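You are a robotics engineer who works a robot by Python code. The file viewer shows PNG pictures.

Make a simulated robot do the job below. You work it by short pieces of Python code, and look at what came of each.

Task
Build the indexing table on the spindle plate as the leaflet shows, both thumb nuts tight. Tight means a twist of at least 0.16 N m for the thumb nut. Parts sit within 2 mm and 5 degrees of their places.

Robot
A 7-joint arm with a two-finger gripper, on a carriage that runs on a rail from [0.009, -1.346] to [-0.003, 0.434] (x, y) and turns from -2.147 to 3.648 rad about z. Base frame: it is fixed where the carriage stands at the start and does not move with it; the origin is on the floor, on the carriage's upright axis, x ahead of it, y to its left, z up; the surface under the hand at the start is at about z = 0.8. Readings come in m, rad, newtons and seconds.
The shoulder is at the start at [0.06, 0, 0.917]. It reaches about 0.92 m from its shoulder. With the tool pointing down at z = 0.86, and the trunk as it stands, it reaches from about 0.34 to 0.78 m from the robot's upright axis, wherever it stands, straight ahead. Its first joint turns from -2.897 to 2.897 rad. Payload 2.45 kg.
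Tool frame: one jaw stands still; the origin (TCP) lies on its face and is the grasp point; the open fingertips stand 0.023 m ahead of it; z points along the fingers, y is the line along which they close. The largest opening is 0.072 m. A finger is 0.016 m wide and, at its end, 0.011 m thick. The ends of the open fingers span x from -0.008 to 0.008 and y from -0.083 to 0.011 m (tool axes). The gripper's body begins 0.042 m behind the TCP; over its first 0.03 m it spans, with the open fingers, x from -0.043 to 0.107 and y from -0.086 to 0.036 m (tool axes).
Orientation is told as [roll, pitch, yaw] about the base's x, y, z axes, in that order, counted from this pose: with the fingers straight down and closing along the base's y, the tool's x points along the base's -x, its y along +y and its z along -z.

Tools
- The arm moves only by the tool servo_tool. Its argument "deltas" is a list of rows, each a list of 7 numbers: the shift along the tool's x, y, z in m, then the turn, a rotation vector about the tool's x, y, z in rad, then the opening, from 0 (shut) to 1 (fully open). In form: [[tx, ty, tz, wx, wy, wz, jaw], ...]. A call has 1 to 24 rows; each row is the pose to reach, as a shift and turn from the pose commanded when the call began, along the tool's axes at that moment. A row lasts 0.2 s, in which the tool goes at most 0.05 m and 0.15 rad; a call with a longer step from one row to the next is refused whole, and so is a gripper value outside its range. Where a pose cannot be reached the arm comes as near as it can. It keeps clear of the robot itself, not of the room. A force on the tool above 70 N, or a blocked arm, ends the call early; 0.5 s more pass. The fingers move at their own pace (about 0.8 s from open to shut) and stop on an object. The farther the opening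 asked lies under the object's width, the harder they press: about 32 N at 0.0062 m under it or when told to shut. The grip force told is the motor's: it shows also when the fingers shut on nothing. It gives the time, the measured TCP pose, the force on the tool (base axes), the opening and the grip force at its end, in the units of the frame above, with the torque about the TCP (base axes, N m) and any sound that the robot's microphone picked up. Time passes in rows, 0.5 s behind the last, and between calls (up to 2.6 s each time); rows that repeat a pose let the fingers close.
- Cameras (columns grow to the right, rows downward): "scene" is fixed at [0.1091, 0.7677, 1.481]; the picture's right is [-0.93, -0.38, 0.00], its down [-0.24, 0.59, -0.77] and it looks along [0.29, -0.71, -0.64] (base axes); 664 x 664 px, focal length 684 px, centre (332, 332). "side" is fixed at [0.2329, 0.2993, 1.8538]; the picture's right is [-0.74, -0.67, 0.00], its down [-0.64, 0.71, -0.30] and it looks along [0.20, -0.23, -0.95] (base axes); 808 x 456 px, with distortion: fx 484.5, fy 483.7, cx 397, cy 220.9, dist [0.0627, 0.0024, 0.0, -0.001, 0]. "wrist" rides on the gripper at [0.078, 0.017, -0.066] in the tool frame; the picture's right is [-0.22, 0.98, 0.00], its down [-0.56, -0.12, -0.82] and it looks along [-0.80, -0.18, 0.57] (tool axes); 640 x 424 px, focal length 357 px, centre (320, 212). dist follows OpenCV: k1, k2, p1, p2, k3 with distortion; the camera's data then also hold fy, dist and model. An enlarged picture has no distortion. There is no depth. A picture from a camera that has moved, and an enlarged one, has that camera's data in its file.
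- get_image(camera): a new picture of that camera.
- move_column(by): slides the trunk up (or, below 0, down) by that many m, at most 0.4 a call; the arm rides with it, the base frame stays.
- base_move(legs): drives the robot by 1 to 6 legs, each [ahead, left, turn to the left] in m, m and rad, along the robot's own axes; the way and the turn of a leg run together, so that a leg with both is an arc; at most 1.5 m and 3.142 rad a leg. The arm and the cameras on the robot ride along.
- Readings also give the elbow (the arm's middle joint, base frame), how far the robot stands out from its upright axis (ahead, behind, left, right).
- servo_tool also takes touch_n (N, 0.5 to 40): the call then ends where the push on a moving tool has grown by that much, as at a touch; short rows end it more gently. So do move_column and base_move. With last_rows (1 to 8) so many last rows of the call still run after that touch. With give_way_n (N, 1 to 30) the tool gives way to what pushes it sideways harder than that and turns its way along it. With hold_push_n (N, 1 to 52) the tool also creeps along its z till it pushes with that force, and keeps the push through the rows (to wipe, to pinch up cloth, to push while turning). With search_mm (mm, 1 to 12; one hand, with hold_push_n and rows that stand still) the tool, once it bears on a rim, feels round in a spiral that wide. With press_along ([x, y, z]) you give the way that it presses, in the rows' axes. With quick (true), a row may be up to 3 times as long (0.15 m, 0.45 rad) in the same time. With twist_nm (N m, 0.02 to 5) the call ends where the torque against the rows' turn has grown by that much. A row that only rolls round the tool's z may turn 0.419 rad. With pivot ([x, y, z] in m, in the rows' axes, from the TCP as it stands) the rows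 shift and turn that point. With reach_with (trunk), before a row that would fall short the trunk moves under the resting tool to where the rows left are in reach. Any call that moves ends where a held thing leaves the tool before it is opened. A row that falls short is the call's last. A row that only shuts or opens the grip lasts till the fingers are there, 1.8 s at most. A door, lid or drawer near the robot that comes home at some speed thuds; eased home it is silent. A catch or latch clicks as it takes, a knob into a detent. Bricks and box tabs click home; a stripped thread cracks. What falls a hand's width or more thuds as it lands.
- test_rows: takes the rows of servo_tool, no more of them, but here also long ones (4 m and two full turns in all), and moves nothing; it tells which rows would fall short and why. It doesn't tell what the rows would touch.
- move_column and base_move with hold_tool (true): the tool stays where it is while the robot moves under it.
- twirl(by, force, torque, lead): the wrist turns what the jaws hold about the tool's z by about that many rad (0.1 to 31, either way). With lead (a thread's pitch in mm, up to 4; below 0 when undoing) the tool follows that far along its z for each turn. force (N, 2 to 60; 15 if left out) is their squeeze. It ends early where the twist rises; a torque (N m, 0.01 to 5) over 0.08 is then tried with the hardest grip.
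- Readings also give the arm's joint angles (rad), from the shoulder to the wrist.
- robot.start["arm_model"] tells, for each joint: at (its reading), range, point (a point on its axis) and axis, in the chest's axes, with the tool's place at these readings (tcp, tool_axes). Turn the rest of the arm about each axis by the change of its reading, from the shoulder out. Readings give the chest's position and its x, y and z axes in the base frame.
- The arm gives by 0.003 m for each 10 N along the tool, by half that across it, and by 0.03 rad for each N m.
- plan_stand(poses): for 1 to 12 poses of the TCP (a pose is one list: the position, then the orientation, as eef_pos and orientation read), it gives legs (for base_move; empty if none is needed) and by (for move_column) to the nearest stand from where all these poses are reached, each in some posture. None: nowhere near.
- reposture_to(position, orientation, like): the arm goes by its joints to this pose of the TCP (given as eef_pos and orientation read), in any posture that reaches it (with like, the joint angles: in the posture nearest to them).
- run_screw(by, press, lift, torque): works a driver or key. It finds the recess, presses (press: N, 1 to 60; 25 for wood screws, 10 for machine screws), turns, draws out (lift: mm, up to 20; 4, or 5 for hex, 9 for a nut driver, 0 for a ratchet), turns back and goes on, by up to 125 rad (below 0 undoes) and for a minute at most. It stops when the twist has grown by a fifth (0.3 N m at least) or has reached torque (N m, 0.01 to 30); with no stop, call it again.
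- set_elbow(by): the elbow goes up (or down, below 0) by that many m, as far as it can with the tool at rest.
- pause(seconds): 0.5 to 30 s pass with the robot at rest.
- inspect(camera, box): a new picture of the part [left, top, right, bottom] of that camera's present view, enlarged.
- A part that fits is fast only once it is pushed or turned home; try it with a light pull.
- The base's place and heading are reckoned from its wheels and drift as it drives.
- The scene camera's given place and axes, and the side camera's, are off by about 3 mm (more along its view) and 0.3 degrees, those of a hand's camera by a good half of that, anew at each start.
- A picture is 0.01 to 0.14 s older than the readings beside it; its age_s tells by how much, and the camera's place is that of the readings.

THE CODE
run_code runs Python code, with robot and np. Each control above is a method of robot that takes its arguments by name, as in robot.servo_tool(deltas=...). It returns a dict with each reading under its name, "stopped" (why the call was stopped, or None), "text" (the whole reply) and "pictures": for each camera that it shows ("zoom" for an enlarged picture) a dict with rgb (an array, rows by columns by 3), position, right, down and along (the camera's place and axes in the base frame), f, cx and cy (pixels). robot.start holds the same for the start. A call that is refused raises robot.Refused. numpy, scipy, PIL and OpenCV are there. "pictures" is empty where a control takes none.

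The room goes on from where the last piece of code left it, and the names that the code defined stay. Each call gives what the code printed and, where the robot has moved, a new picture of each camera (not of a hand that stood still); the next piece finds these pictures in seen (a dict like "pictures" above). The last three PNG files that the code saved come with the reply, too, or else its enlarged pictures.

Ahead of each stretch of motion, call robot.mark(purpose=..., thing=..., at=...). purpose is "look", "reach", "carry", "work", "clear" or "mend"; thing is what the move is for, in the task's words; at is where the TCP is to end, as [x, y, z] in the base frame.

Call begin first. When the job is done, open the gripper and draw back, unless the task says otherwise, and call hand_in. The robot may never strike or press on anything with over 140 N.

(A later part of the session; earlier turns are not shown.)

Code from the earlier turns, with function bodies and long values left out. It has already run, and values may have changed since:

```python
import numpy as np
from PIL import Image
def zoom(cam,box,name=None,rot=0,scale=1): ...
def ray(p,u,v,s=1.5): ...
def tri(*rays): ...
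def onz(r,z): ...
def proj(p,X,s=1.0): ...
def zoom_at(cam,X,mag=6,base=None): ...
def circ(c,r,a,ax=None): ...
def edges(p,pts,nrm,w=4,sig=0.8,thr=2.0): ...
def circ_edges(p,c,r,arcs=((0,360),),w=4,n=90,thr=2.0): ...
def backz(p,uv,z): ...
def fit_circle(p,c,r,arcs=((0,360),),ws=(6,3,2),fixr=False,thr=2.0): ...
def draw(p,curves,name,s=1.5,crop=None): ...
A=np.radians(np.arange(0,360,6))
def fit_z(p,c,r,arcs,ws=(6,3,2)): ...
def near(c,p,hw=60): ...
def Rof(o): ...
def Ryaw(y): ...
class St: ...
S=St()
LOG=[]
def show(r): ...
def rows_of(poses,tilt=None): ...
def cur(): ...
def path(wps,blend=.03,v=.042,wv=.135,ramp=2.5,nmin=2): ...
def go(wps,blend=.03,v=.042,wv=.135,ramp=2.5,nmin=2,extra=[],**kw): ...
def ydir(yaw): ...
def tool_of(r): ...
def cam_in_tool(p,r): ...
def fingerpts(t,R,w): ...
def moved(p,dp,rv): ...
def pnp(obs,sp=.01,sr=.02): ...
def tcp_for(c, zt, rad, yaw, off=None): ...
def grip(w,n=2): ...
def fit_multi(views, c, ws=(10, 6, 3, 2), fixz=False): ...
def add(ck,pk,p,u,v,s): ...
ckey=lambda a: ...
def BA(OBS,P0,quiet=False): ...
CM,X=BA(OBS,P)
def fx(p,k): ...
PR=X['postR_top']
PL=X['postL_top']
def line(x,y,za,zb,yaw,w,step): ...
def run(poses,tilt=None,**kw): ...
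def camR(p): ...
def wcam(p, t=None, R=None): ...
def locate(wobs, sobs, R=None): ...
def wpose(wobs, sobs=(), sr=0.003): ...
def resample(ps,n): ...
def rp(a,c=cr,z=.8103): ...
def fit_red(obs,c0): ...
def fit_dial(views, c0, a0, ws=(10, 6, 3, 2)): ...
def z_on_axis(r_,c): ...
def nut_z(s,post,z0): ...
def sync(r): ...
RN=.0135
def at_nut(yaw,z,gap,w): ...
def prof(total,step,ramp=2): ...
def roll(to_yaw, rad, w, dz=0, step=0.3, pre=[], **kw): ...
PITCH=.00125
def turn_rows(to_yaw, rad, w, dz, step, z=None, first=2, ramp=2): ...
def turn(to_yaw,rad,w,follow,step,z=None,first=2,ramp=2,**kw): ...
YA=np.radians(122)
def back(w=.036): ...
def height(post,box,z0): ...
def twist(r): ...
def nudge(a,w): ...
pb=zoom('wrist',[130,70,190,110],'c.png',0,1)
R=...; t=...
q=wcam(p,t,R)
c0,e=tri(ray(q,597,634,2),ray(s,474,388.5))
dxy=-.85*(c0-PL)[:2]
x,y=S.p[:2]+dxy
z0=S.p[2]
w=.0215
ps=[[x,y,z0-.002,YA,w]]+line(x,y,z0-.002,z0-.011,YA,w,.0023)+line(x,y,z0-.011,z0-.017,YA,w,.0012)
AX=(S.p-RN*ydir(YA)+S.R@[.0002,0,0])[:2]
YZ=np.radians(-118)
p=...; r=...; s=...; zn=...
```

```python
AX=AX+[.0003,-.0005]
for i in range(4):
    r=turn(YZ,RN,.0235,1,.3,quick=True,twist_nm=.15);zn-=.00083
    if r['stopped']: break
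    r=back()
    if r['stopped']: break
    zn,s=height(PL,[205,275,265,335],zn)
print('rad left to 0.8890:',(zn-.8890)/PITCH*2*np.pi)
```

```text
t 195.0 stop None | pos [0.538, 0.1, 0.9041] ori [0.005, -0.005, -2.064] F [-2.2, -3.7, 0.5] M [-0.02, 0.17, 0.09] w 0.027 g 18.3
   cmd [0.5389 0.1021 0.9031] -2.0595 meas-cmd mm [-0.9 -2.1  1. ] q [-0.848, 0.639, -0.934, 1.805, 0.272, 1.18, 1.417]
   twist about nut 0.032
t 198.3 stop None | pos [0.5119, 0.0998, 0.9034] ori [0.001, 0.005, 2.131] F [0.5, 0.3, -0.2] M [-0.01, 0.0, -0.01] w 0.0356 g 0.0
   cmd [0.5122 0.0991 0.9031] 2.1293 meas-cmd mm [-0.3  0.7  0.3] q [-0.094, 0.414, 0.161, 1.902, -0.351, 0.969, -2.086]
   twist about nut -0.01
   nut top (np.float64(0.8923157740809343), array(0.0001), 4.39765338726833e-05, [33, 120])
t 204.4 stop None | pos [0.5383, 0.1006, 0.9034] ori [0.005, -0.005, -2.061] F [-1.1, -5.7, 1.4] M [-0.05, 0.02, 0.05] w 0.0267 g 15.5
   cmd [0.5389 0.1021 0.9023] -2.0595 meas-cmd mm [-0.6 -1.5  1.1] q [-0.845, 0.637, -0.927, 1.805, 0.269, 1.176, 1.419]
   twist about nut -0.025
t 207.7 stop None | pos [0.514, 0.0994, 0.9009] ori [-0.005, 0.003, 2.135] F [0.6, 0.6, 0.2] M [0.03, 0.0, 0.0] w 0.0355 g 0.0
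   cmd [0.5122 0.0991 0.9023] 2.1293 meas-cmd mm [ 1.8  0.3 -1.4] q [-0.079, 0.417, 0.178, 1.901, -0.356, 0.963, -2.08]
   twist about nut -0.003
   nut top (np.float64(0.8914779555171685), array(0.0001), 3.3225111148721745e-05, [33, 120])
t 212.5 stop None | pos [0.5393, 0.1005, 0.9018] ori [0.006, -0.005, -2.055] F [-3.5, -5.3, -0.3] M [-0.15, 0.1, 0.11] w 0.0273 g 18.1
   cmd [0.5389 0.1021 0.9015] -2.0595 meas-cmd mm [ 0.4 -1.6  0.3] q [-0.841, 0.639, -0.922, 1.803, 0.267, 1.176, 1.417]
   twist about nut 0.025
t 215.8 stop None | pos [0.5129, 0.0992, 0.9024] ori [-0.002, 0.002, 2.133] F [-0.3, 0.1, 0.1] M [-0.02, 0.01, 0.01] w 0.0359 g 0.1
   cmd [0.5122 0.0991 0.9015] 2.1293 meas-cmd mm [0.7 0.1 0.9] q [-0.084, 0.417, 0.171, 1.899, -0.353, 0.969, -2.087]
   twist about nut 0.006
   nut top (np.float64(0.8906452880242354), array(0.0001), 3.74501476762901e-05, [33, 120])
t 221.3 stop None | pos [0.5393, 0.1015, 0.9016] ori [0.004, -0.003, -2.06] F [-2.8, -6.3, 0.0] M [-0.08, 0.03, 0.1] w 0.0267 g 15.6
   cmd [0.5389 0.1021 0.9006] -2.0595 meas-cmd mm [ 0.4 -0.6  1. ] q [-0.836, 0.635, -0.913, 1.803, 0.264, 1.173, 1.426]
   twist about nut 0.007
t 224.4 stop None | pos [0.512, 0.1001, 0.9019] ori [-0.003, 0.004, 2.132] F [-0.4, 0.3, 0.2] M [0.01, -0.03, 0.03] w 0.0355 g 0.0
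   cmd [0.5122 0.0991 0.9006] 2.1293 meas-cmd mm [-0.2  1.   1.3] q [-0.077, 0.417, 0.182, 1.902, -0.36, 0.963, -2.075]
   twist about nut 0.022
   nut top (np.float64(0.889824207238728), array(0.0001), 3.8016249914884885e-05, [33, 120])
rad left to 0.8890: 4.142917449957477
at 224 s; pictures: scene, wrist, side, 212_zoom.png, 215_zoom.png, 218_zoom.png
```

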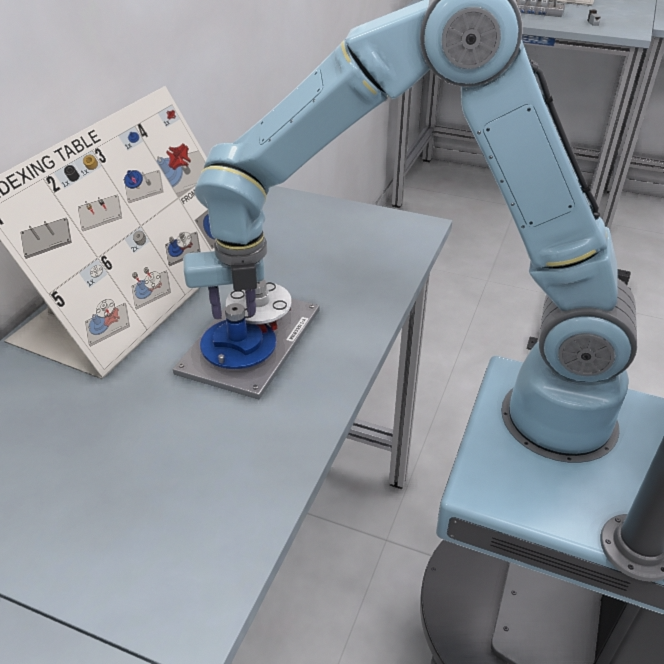

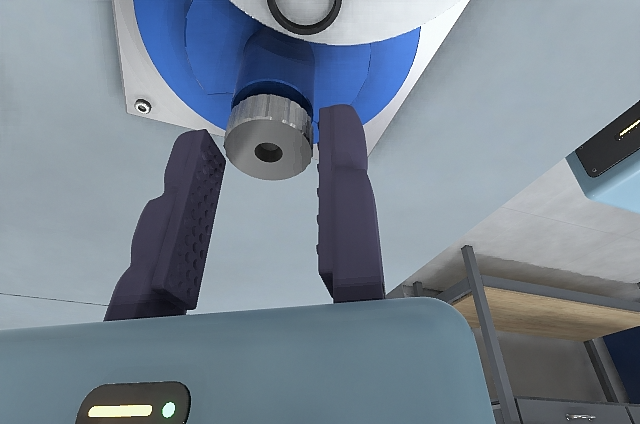

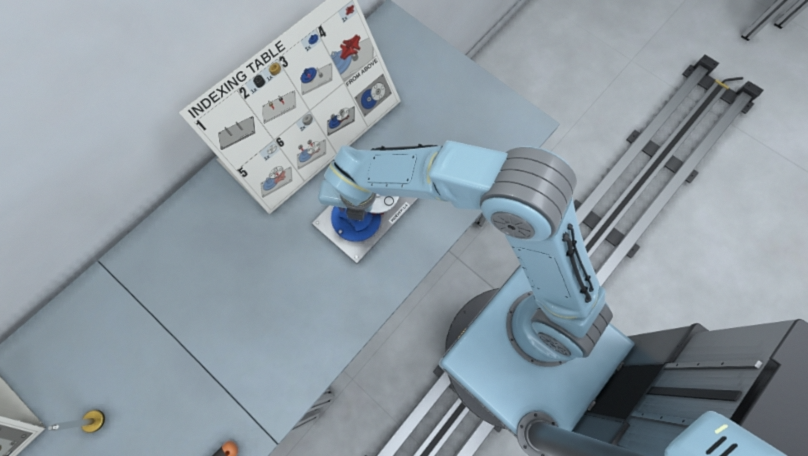

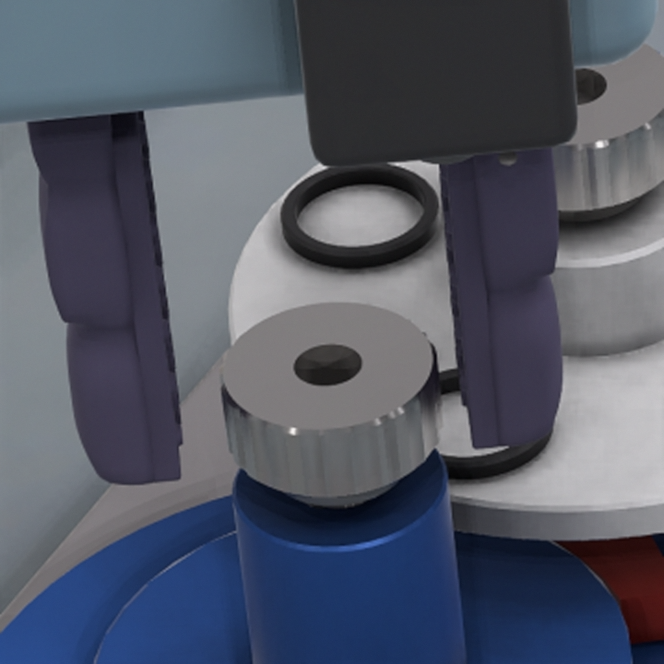

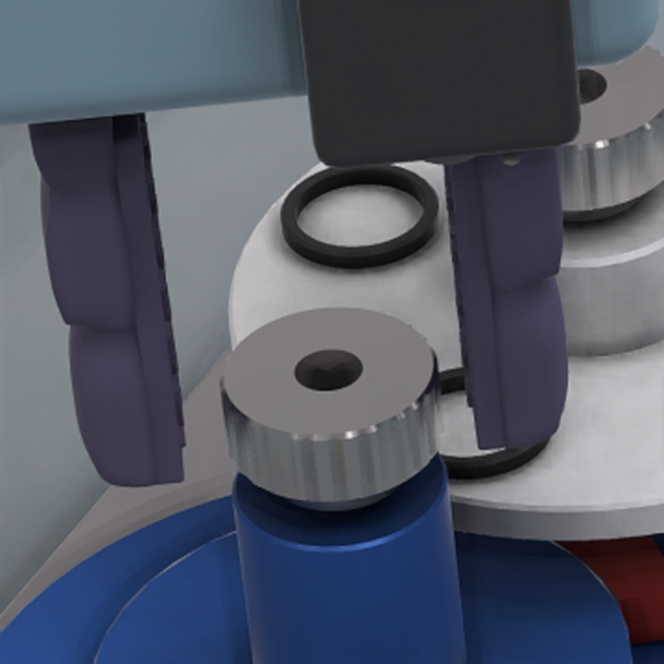

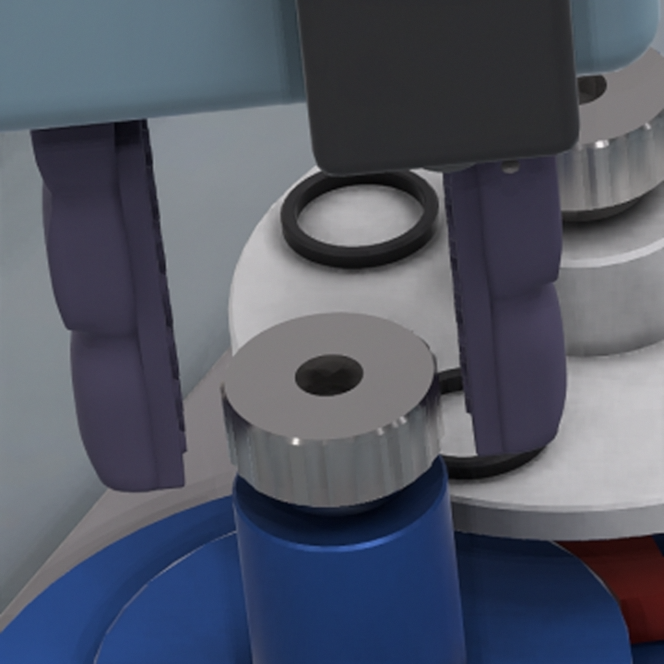

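```python
w=.0195;tot=3.6;dz=PITCH*tot/2/np.pi
rows=turn_rows(YA-tot,RN,w,dz,.3);drift=np.array([-.0004,-.0009,0]);dl=S.R.T@drift
for row in rows: f=row[5]/tot;row[0]+=float(dl[0]*f);row[1]+=float(dl[1]*f)
z0=S.p[2];r=robot.servo_tool(deltas=rows,pivot=[0,-RN,.0135],quick=True,twist_nm=.2)
AX=AX+drift[:2];S.yaw=YA-tot if not r['stopped'] else r['orientation'][2];S.R=Ryaw(S.yaw);S.p=np.r_[AX,z0-dz]+RN*ydir(S.yaw);S.w=w;S.r=r;show(r);print('twist',twist(r))
if not r['stopped'] and twist(r)<.1:
    a=np.arange(1,25)*.04
    r=robot.servo_tool(deltas=[[0,0,float(PITCH*x/2/np.pi),0,0,float(x),w/.072] for x in a],pivot=[0,-RN,.0135],twist_nm=.2)
    print(r['text']);print('twist',twist(r))
    S.yaw=S.yaw-a[-1] if not r['stopped'] else r['orientation'][2];S.R=Ryaw(S.yaw);S.p=np.r_[AX,S.p[2]]+RN*ydir(S.yaw);S.r=r
```

```text
t 228.0 stop None | pos [0.5404, 0.108, 0.9018] ori [0.0, -0.007, -1.47] F [-0.2, -1.8, 2.3] M [-0.03, 0.03, 0.03] w 0.0265 g 31.5
   cmd [0.54   0.1089 0.8999] -1.4707 meas-cmd mm [ 0.4 -0.9  1.9] q [-0.742, 0.579, -0.737, 1.792, 0.159, 1.114, 0.979]
twist 0.006095027780549496
time: 231.2
eef_pos: [0.5409, 0.1041, 0.9012]
orientation: [0.003, -0.003, -1.813]
contact_force: [0.4, 0.3, 0.7]
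moment: [-0.02, -0.01, -0.18]
gripper_width: 0.0265
grip_force: 31.1
joint angles: [-0.792, 0.607, -0.833, 1.799, 0.22, 1.143, 1.243]
elbow: [0.2617, 0.1611, 1.2355]
joints allow a turn about the tool's z of: [3.316, -5.236]
trunk travel left (down, up): [-0.401, 0.189]
robot x, y, heading: [0.0025, -0.002, 0.005]
stands out: [0.602, 0.228, 0.645, 1.557]
chest position: [0.0005, 0.0006, 0.9181]
chest axes: [[1.0, 0.0, 0.0], [0.0, 1.0, 0.0], [0.0, 0.0, 1.0]]
stopped in row 11: the torque grew by the amount asked; the commanded pose is now the measured one
twist -0.1747730624000067
at 231 s; pictures: scene, wrist, side
```

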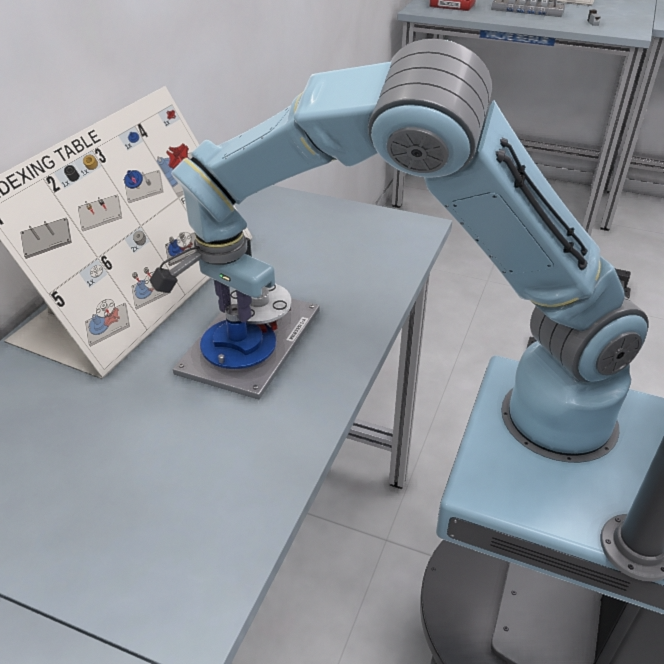

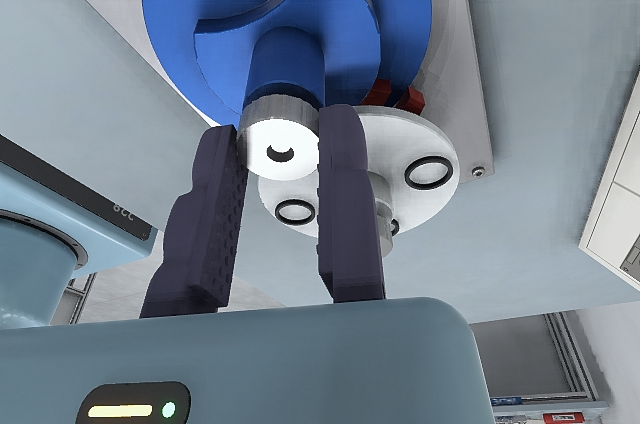

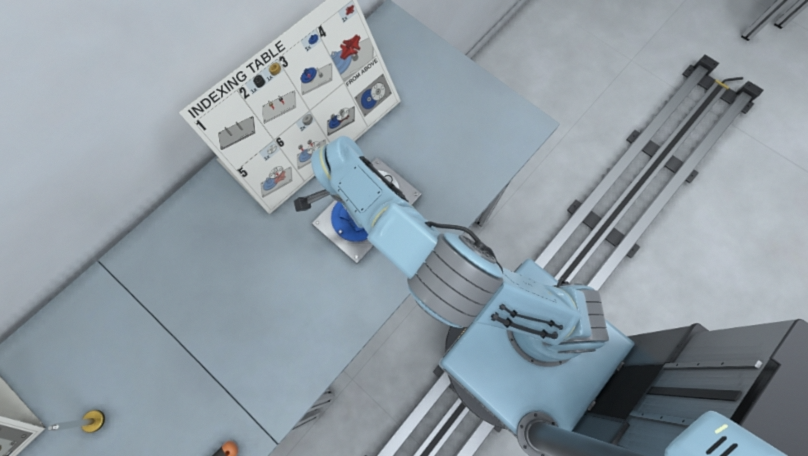

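```python
S.p=np.array(S.r['eef_pos'],float)
pa=zoom('wrist',[230,90,330,156])
a=.085;rows=[[0,0,0,0,0,float(x),w/.072] for x in(.02,.04,.06,.075,a,a,a)]
c=S.p-RN*ydir(S.yaw);r=robot.servo_tool(deltas=rows,pivot=[0,-RN,.0135]);print(r['text'])
S.yaw-=a;S.R=Ryaw(S.yaw);S.p=c+RN*ydir(S.yaw);S.r=r;print(twist(r))
pb=zoom('wrist',[230,90,330,156]);Image.fromarray(np.vstack([pa['rgb'],pb['rgb']])).save('a.png')
```

```text
time: 232.6
eef_pos: [0.5407, 0.1038, 0.9017]
orientation: [0.002, -0.003, -1.889]
contact_force: [-1.0, -1.7, 2.8]
mean force: [0.0, -1.15, 3.22]
moment: [0.0, 0.04, 0.29]
gripper_width: 0.0265
grip_force: 31.0
joint angles: [-0.803, 0.616, -0.853, 1.799, 0.232, 1.152, 1.3]
elbow: [0.2589, 0.164, 1.2353]
joints allow a turn about the tool's z of: [3.316, -5.411]
trunk travel left (down, up): [-0.401, 0.189]
robot x, y, heading: [0.0025, -0.002, 0.005]
stands out: [0.606, 0.228, 0.645, 1.557]
chest position: [0.0004, 0.0005, 0.9182]
chest axes: [[1.0, 0.0, 0.0002], [0.0, 1.0, 0.0001], [-0.0002, -0.0001, 1.0]]
0.26397849170360677
at 233 s; pictures: scene, wrist, side, a.png
```

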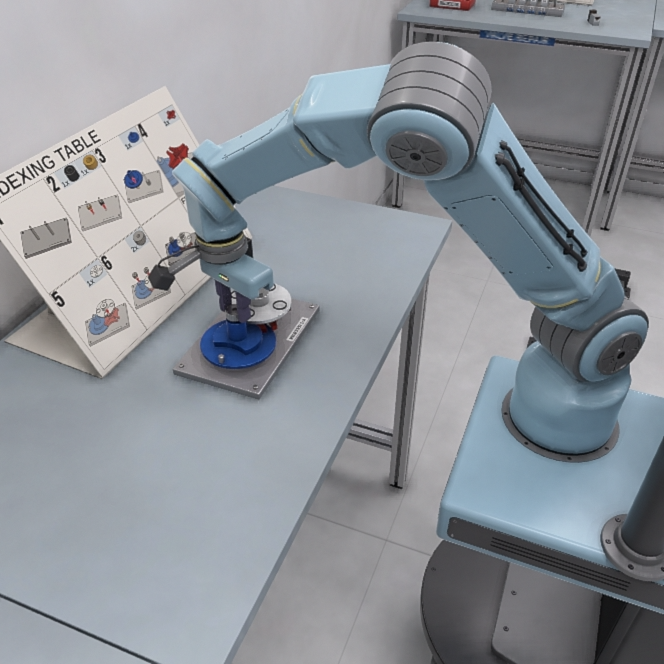

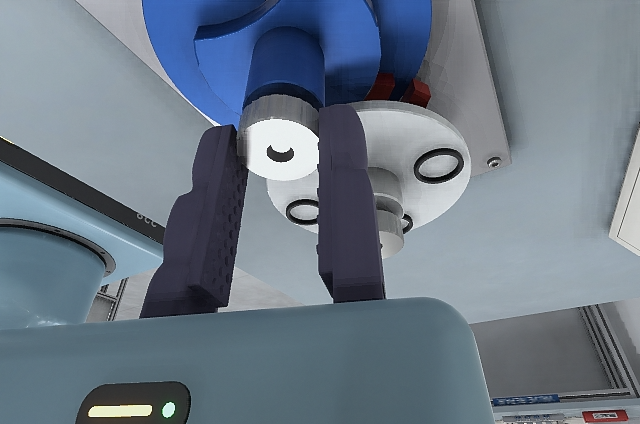

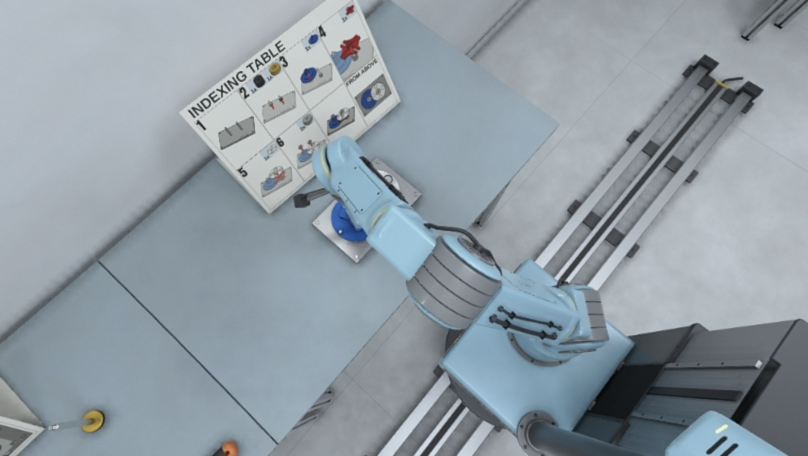

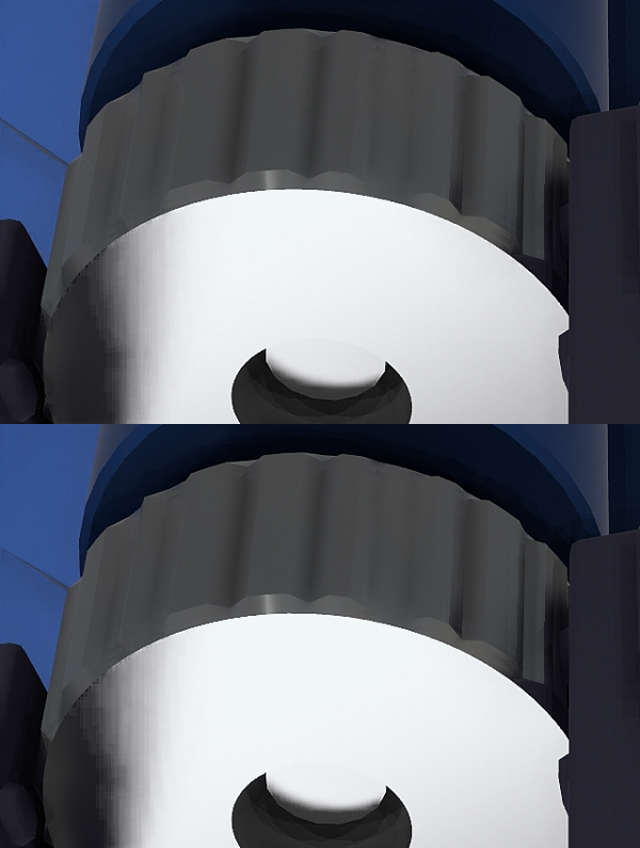

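```python
S.p=np.array(S.r['eef_pos'],float);x,y,z=S.p;yw=S.yaw;yd=ydir(yw)
robot.mark(purpose='clear',thing='thumb nut',at=[.44,-.12,1.08])
r=run([[x,y,z,yw,.038],[*(S.p+.003*yd+[0,0,.003]),yw,.038]]+[[*(S.p+.003*yd+[0,0,d_]),yw,.040] for d_ in(.014,.032)])
r=go([[x-.004,y-.004,1.0,yw+.2,.06],[.44,-.12,1.08,-.6,.072]],blend=.05)
s=fx(zoom('scene',[195,265,305,375],'a.png',0,1.5),'scene');d=fx(zoom('side',[295,165,440,247],'b.png',0,1.5),'side')
```

```text
t 234.6 stop None | pos [0.5424, 0.1026, 0.9336] ori [0.001, -0.006, -1.896] F [-0.6, -0.1, -0.7] M [-0.02, 0.03, -0.01] w 0.0443 g 0.6
   cmd [0.5435 0.1028 0.9337] -1.898 meas-cmd mm [-1.1 -0.2 -0.1] q [-0.815, 0.579, -0.878, 1.749, 0.155, 1.243, 1.316]
rows 13
t 237.7 stop None | pos [0.4394, -0.1216, 1.0806] ori [0.001, -0.003, -0.596] F [0.9, -0.1, 0.7] M [-0.02, 0.0, -0.01] w 0.0709 g 0.0
   cmd [ 0.44 -0.12  1.08] -0.6 meas-cmd mm [-0.6 -1.6  0.6] q [-0.384, 0.124, -0.77, 1.772, -0.353, 1.52, -0.255]
at 238 s; pictures: scene, wrist, side, a.png, b.png
```

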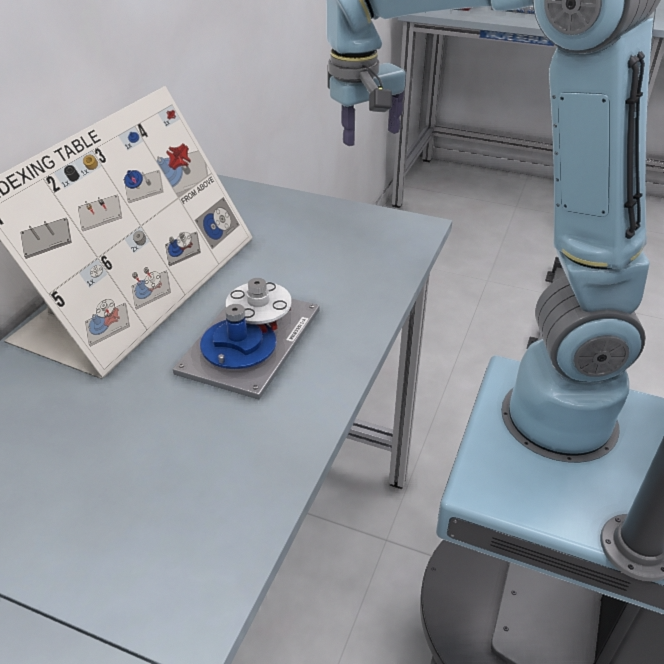

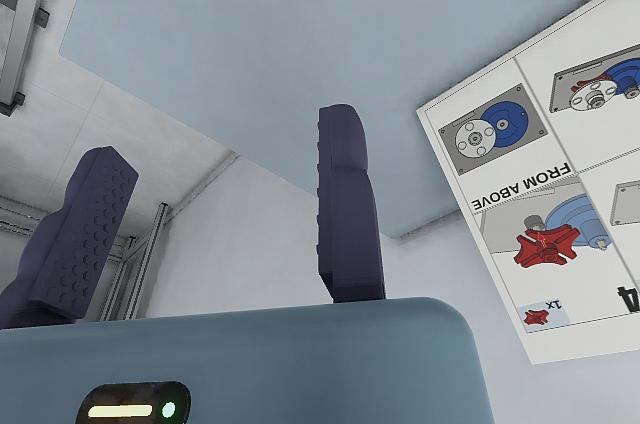

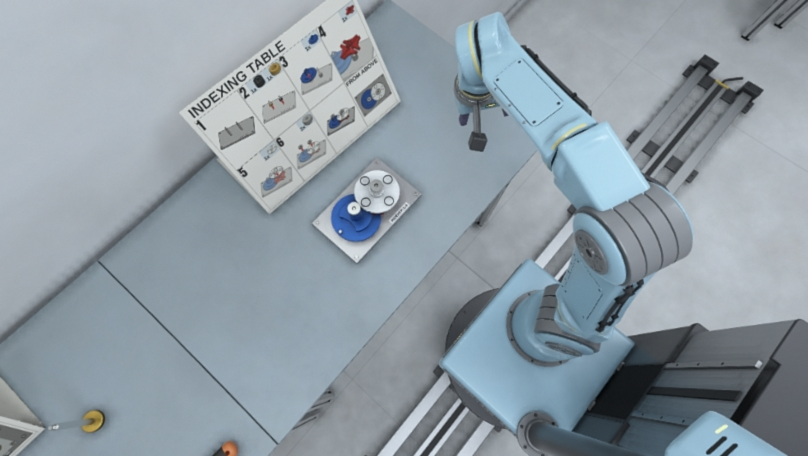

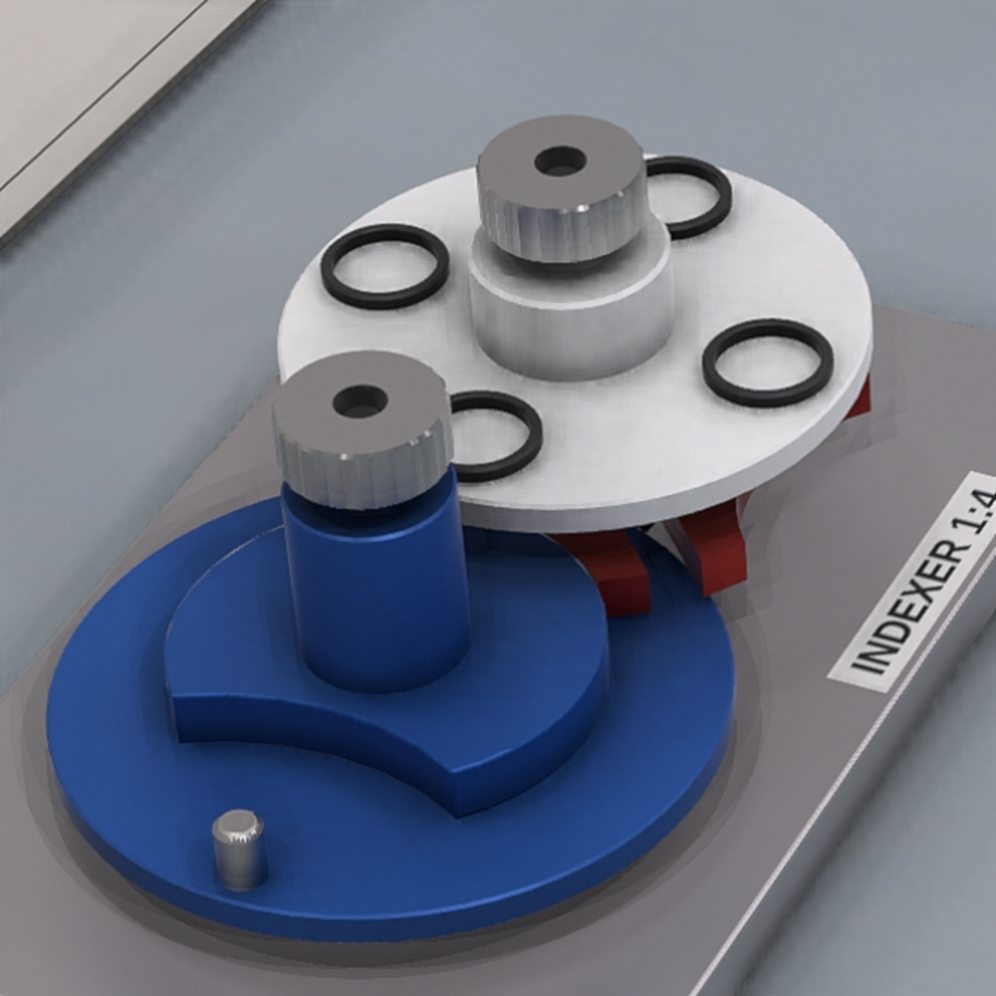

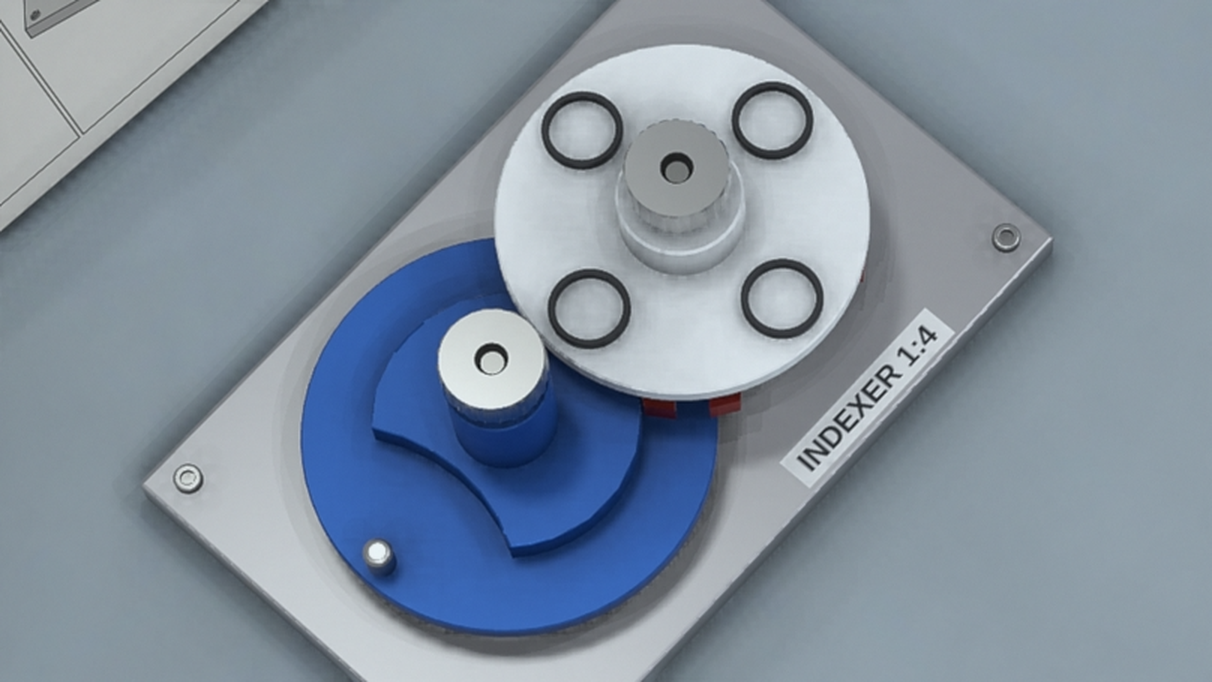

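```python
print('plate axis',np.degrees(np.arctan2(*(PL-PR)[1::-1])))
pin,e=tri(ray(s,237.5,821),ray(d,377,550.5));print('pin',pin,np.degrees(np.arctan2(*(pin-PL)[1::-1])))
Q=np.array([onz(ray(d,u,v_),.8585) for u,v_ in[(582,129),(589,307),(782,297.5),(772,119.5)]]);print('dial off mm',(Q.mean(0)-PR)[:2]*1000,np.degrees(np.arctan2(*(Q-Q.mean(0))[:,1::-1].T))%90)
for nm,a,b,P_ in(('nut L',(361,401),(491,358),PL),('nut R',(560,160),(677,167),PR)):
    c,e=tri(ray(s,*a),ray(d,*b));print(nm,c,(c-P_)*1000)
print(height(PL,[205,275,265,335],.889)[0],height(PR,[228,248,288,308],.889)[0])
print('screw',onz(ray(d,187.5,477.5),.8174),X['s_farL'],onz(ray(d,1006,236),.8174),X['s_nearR'])
print([l for L in LOG for l in L[2]['text'].split('\n') if any(k in l for k in('sound','heard','crack','thud','click'))])
```

```text
plate axis 90.4242249460035
pin [0.5259 0.1588 0.8414] 89.93109323714265
dial off mm [-0.3172  0.3074] [0.2508 0.0242 0.2395 0.1057]
nut L [0.5261 0.1096 0.8889] [ 0.2275 -0.3288  2.9239]
nut R [0.5265 0.0401 0.8891] [ 0.1346 -0.1638  3.1528]
   nut top (np.float64(0.8890249228196676), array(0.0001), 3.465738486438646e-05, [33, 120])
   nut top (np.float64(0.8890010687974834), array(0.0001), 3.02840152761304e-05, [33, 120])
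0.8890249228196676 0.8890010687974834
screw [0.5851 0.1748 0.8174] [0.5853 0.1747 0.8174] [ 0.4673 -0.0247  0.8174] [ 0.4672 -0.0248  0.8174]
[]
at 238 s; pictures: 232_zoom.png, 233_zoom.png
```

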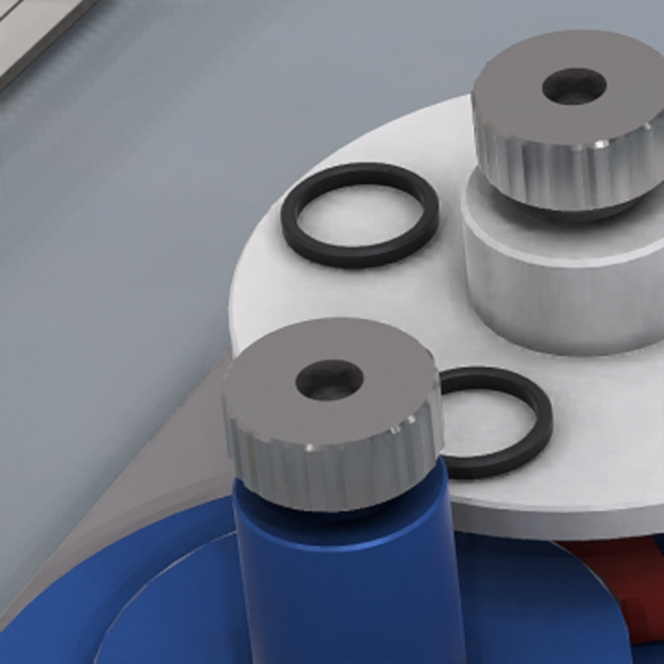

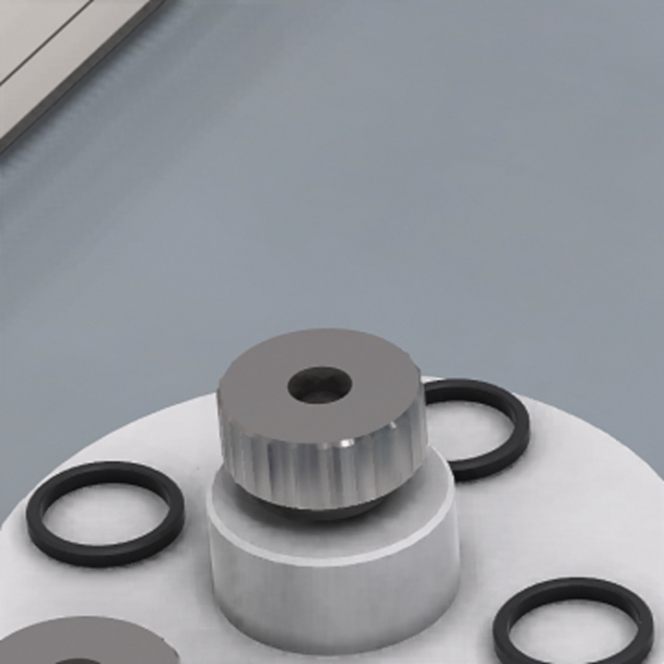

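Request:
hand_in()

```text
Handed in.
```

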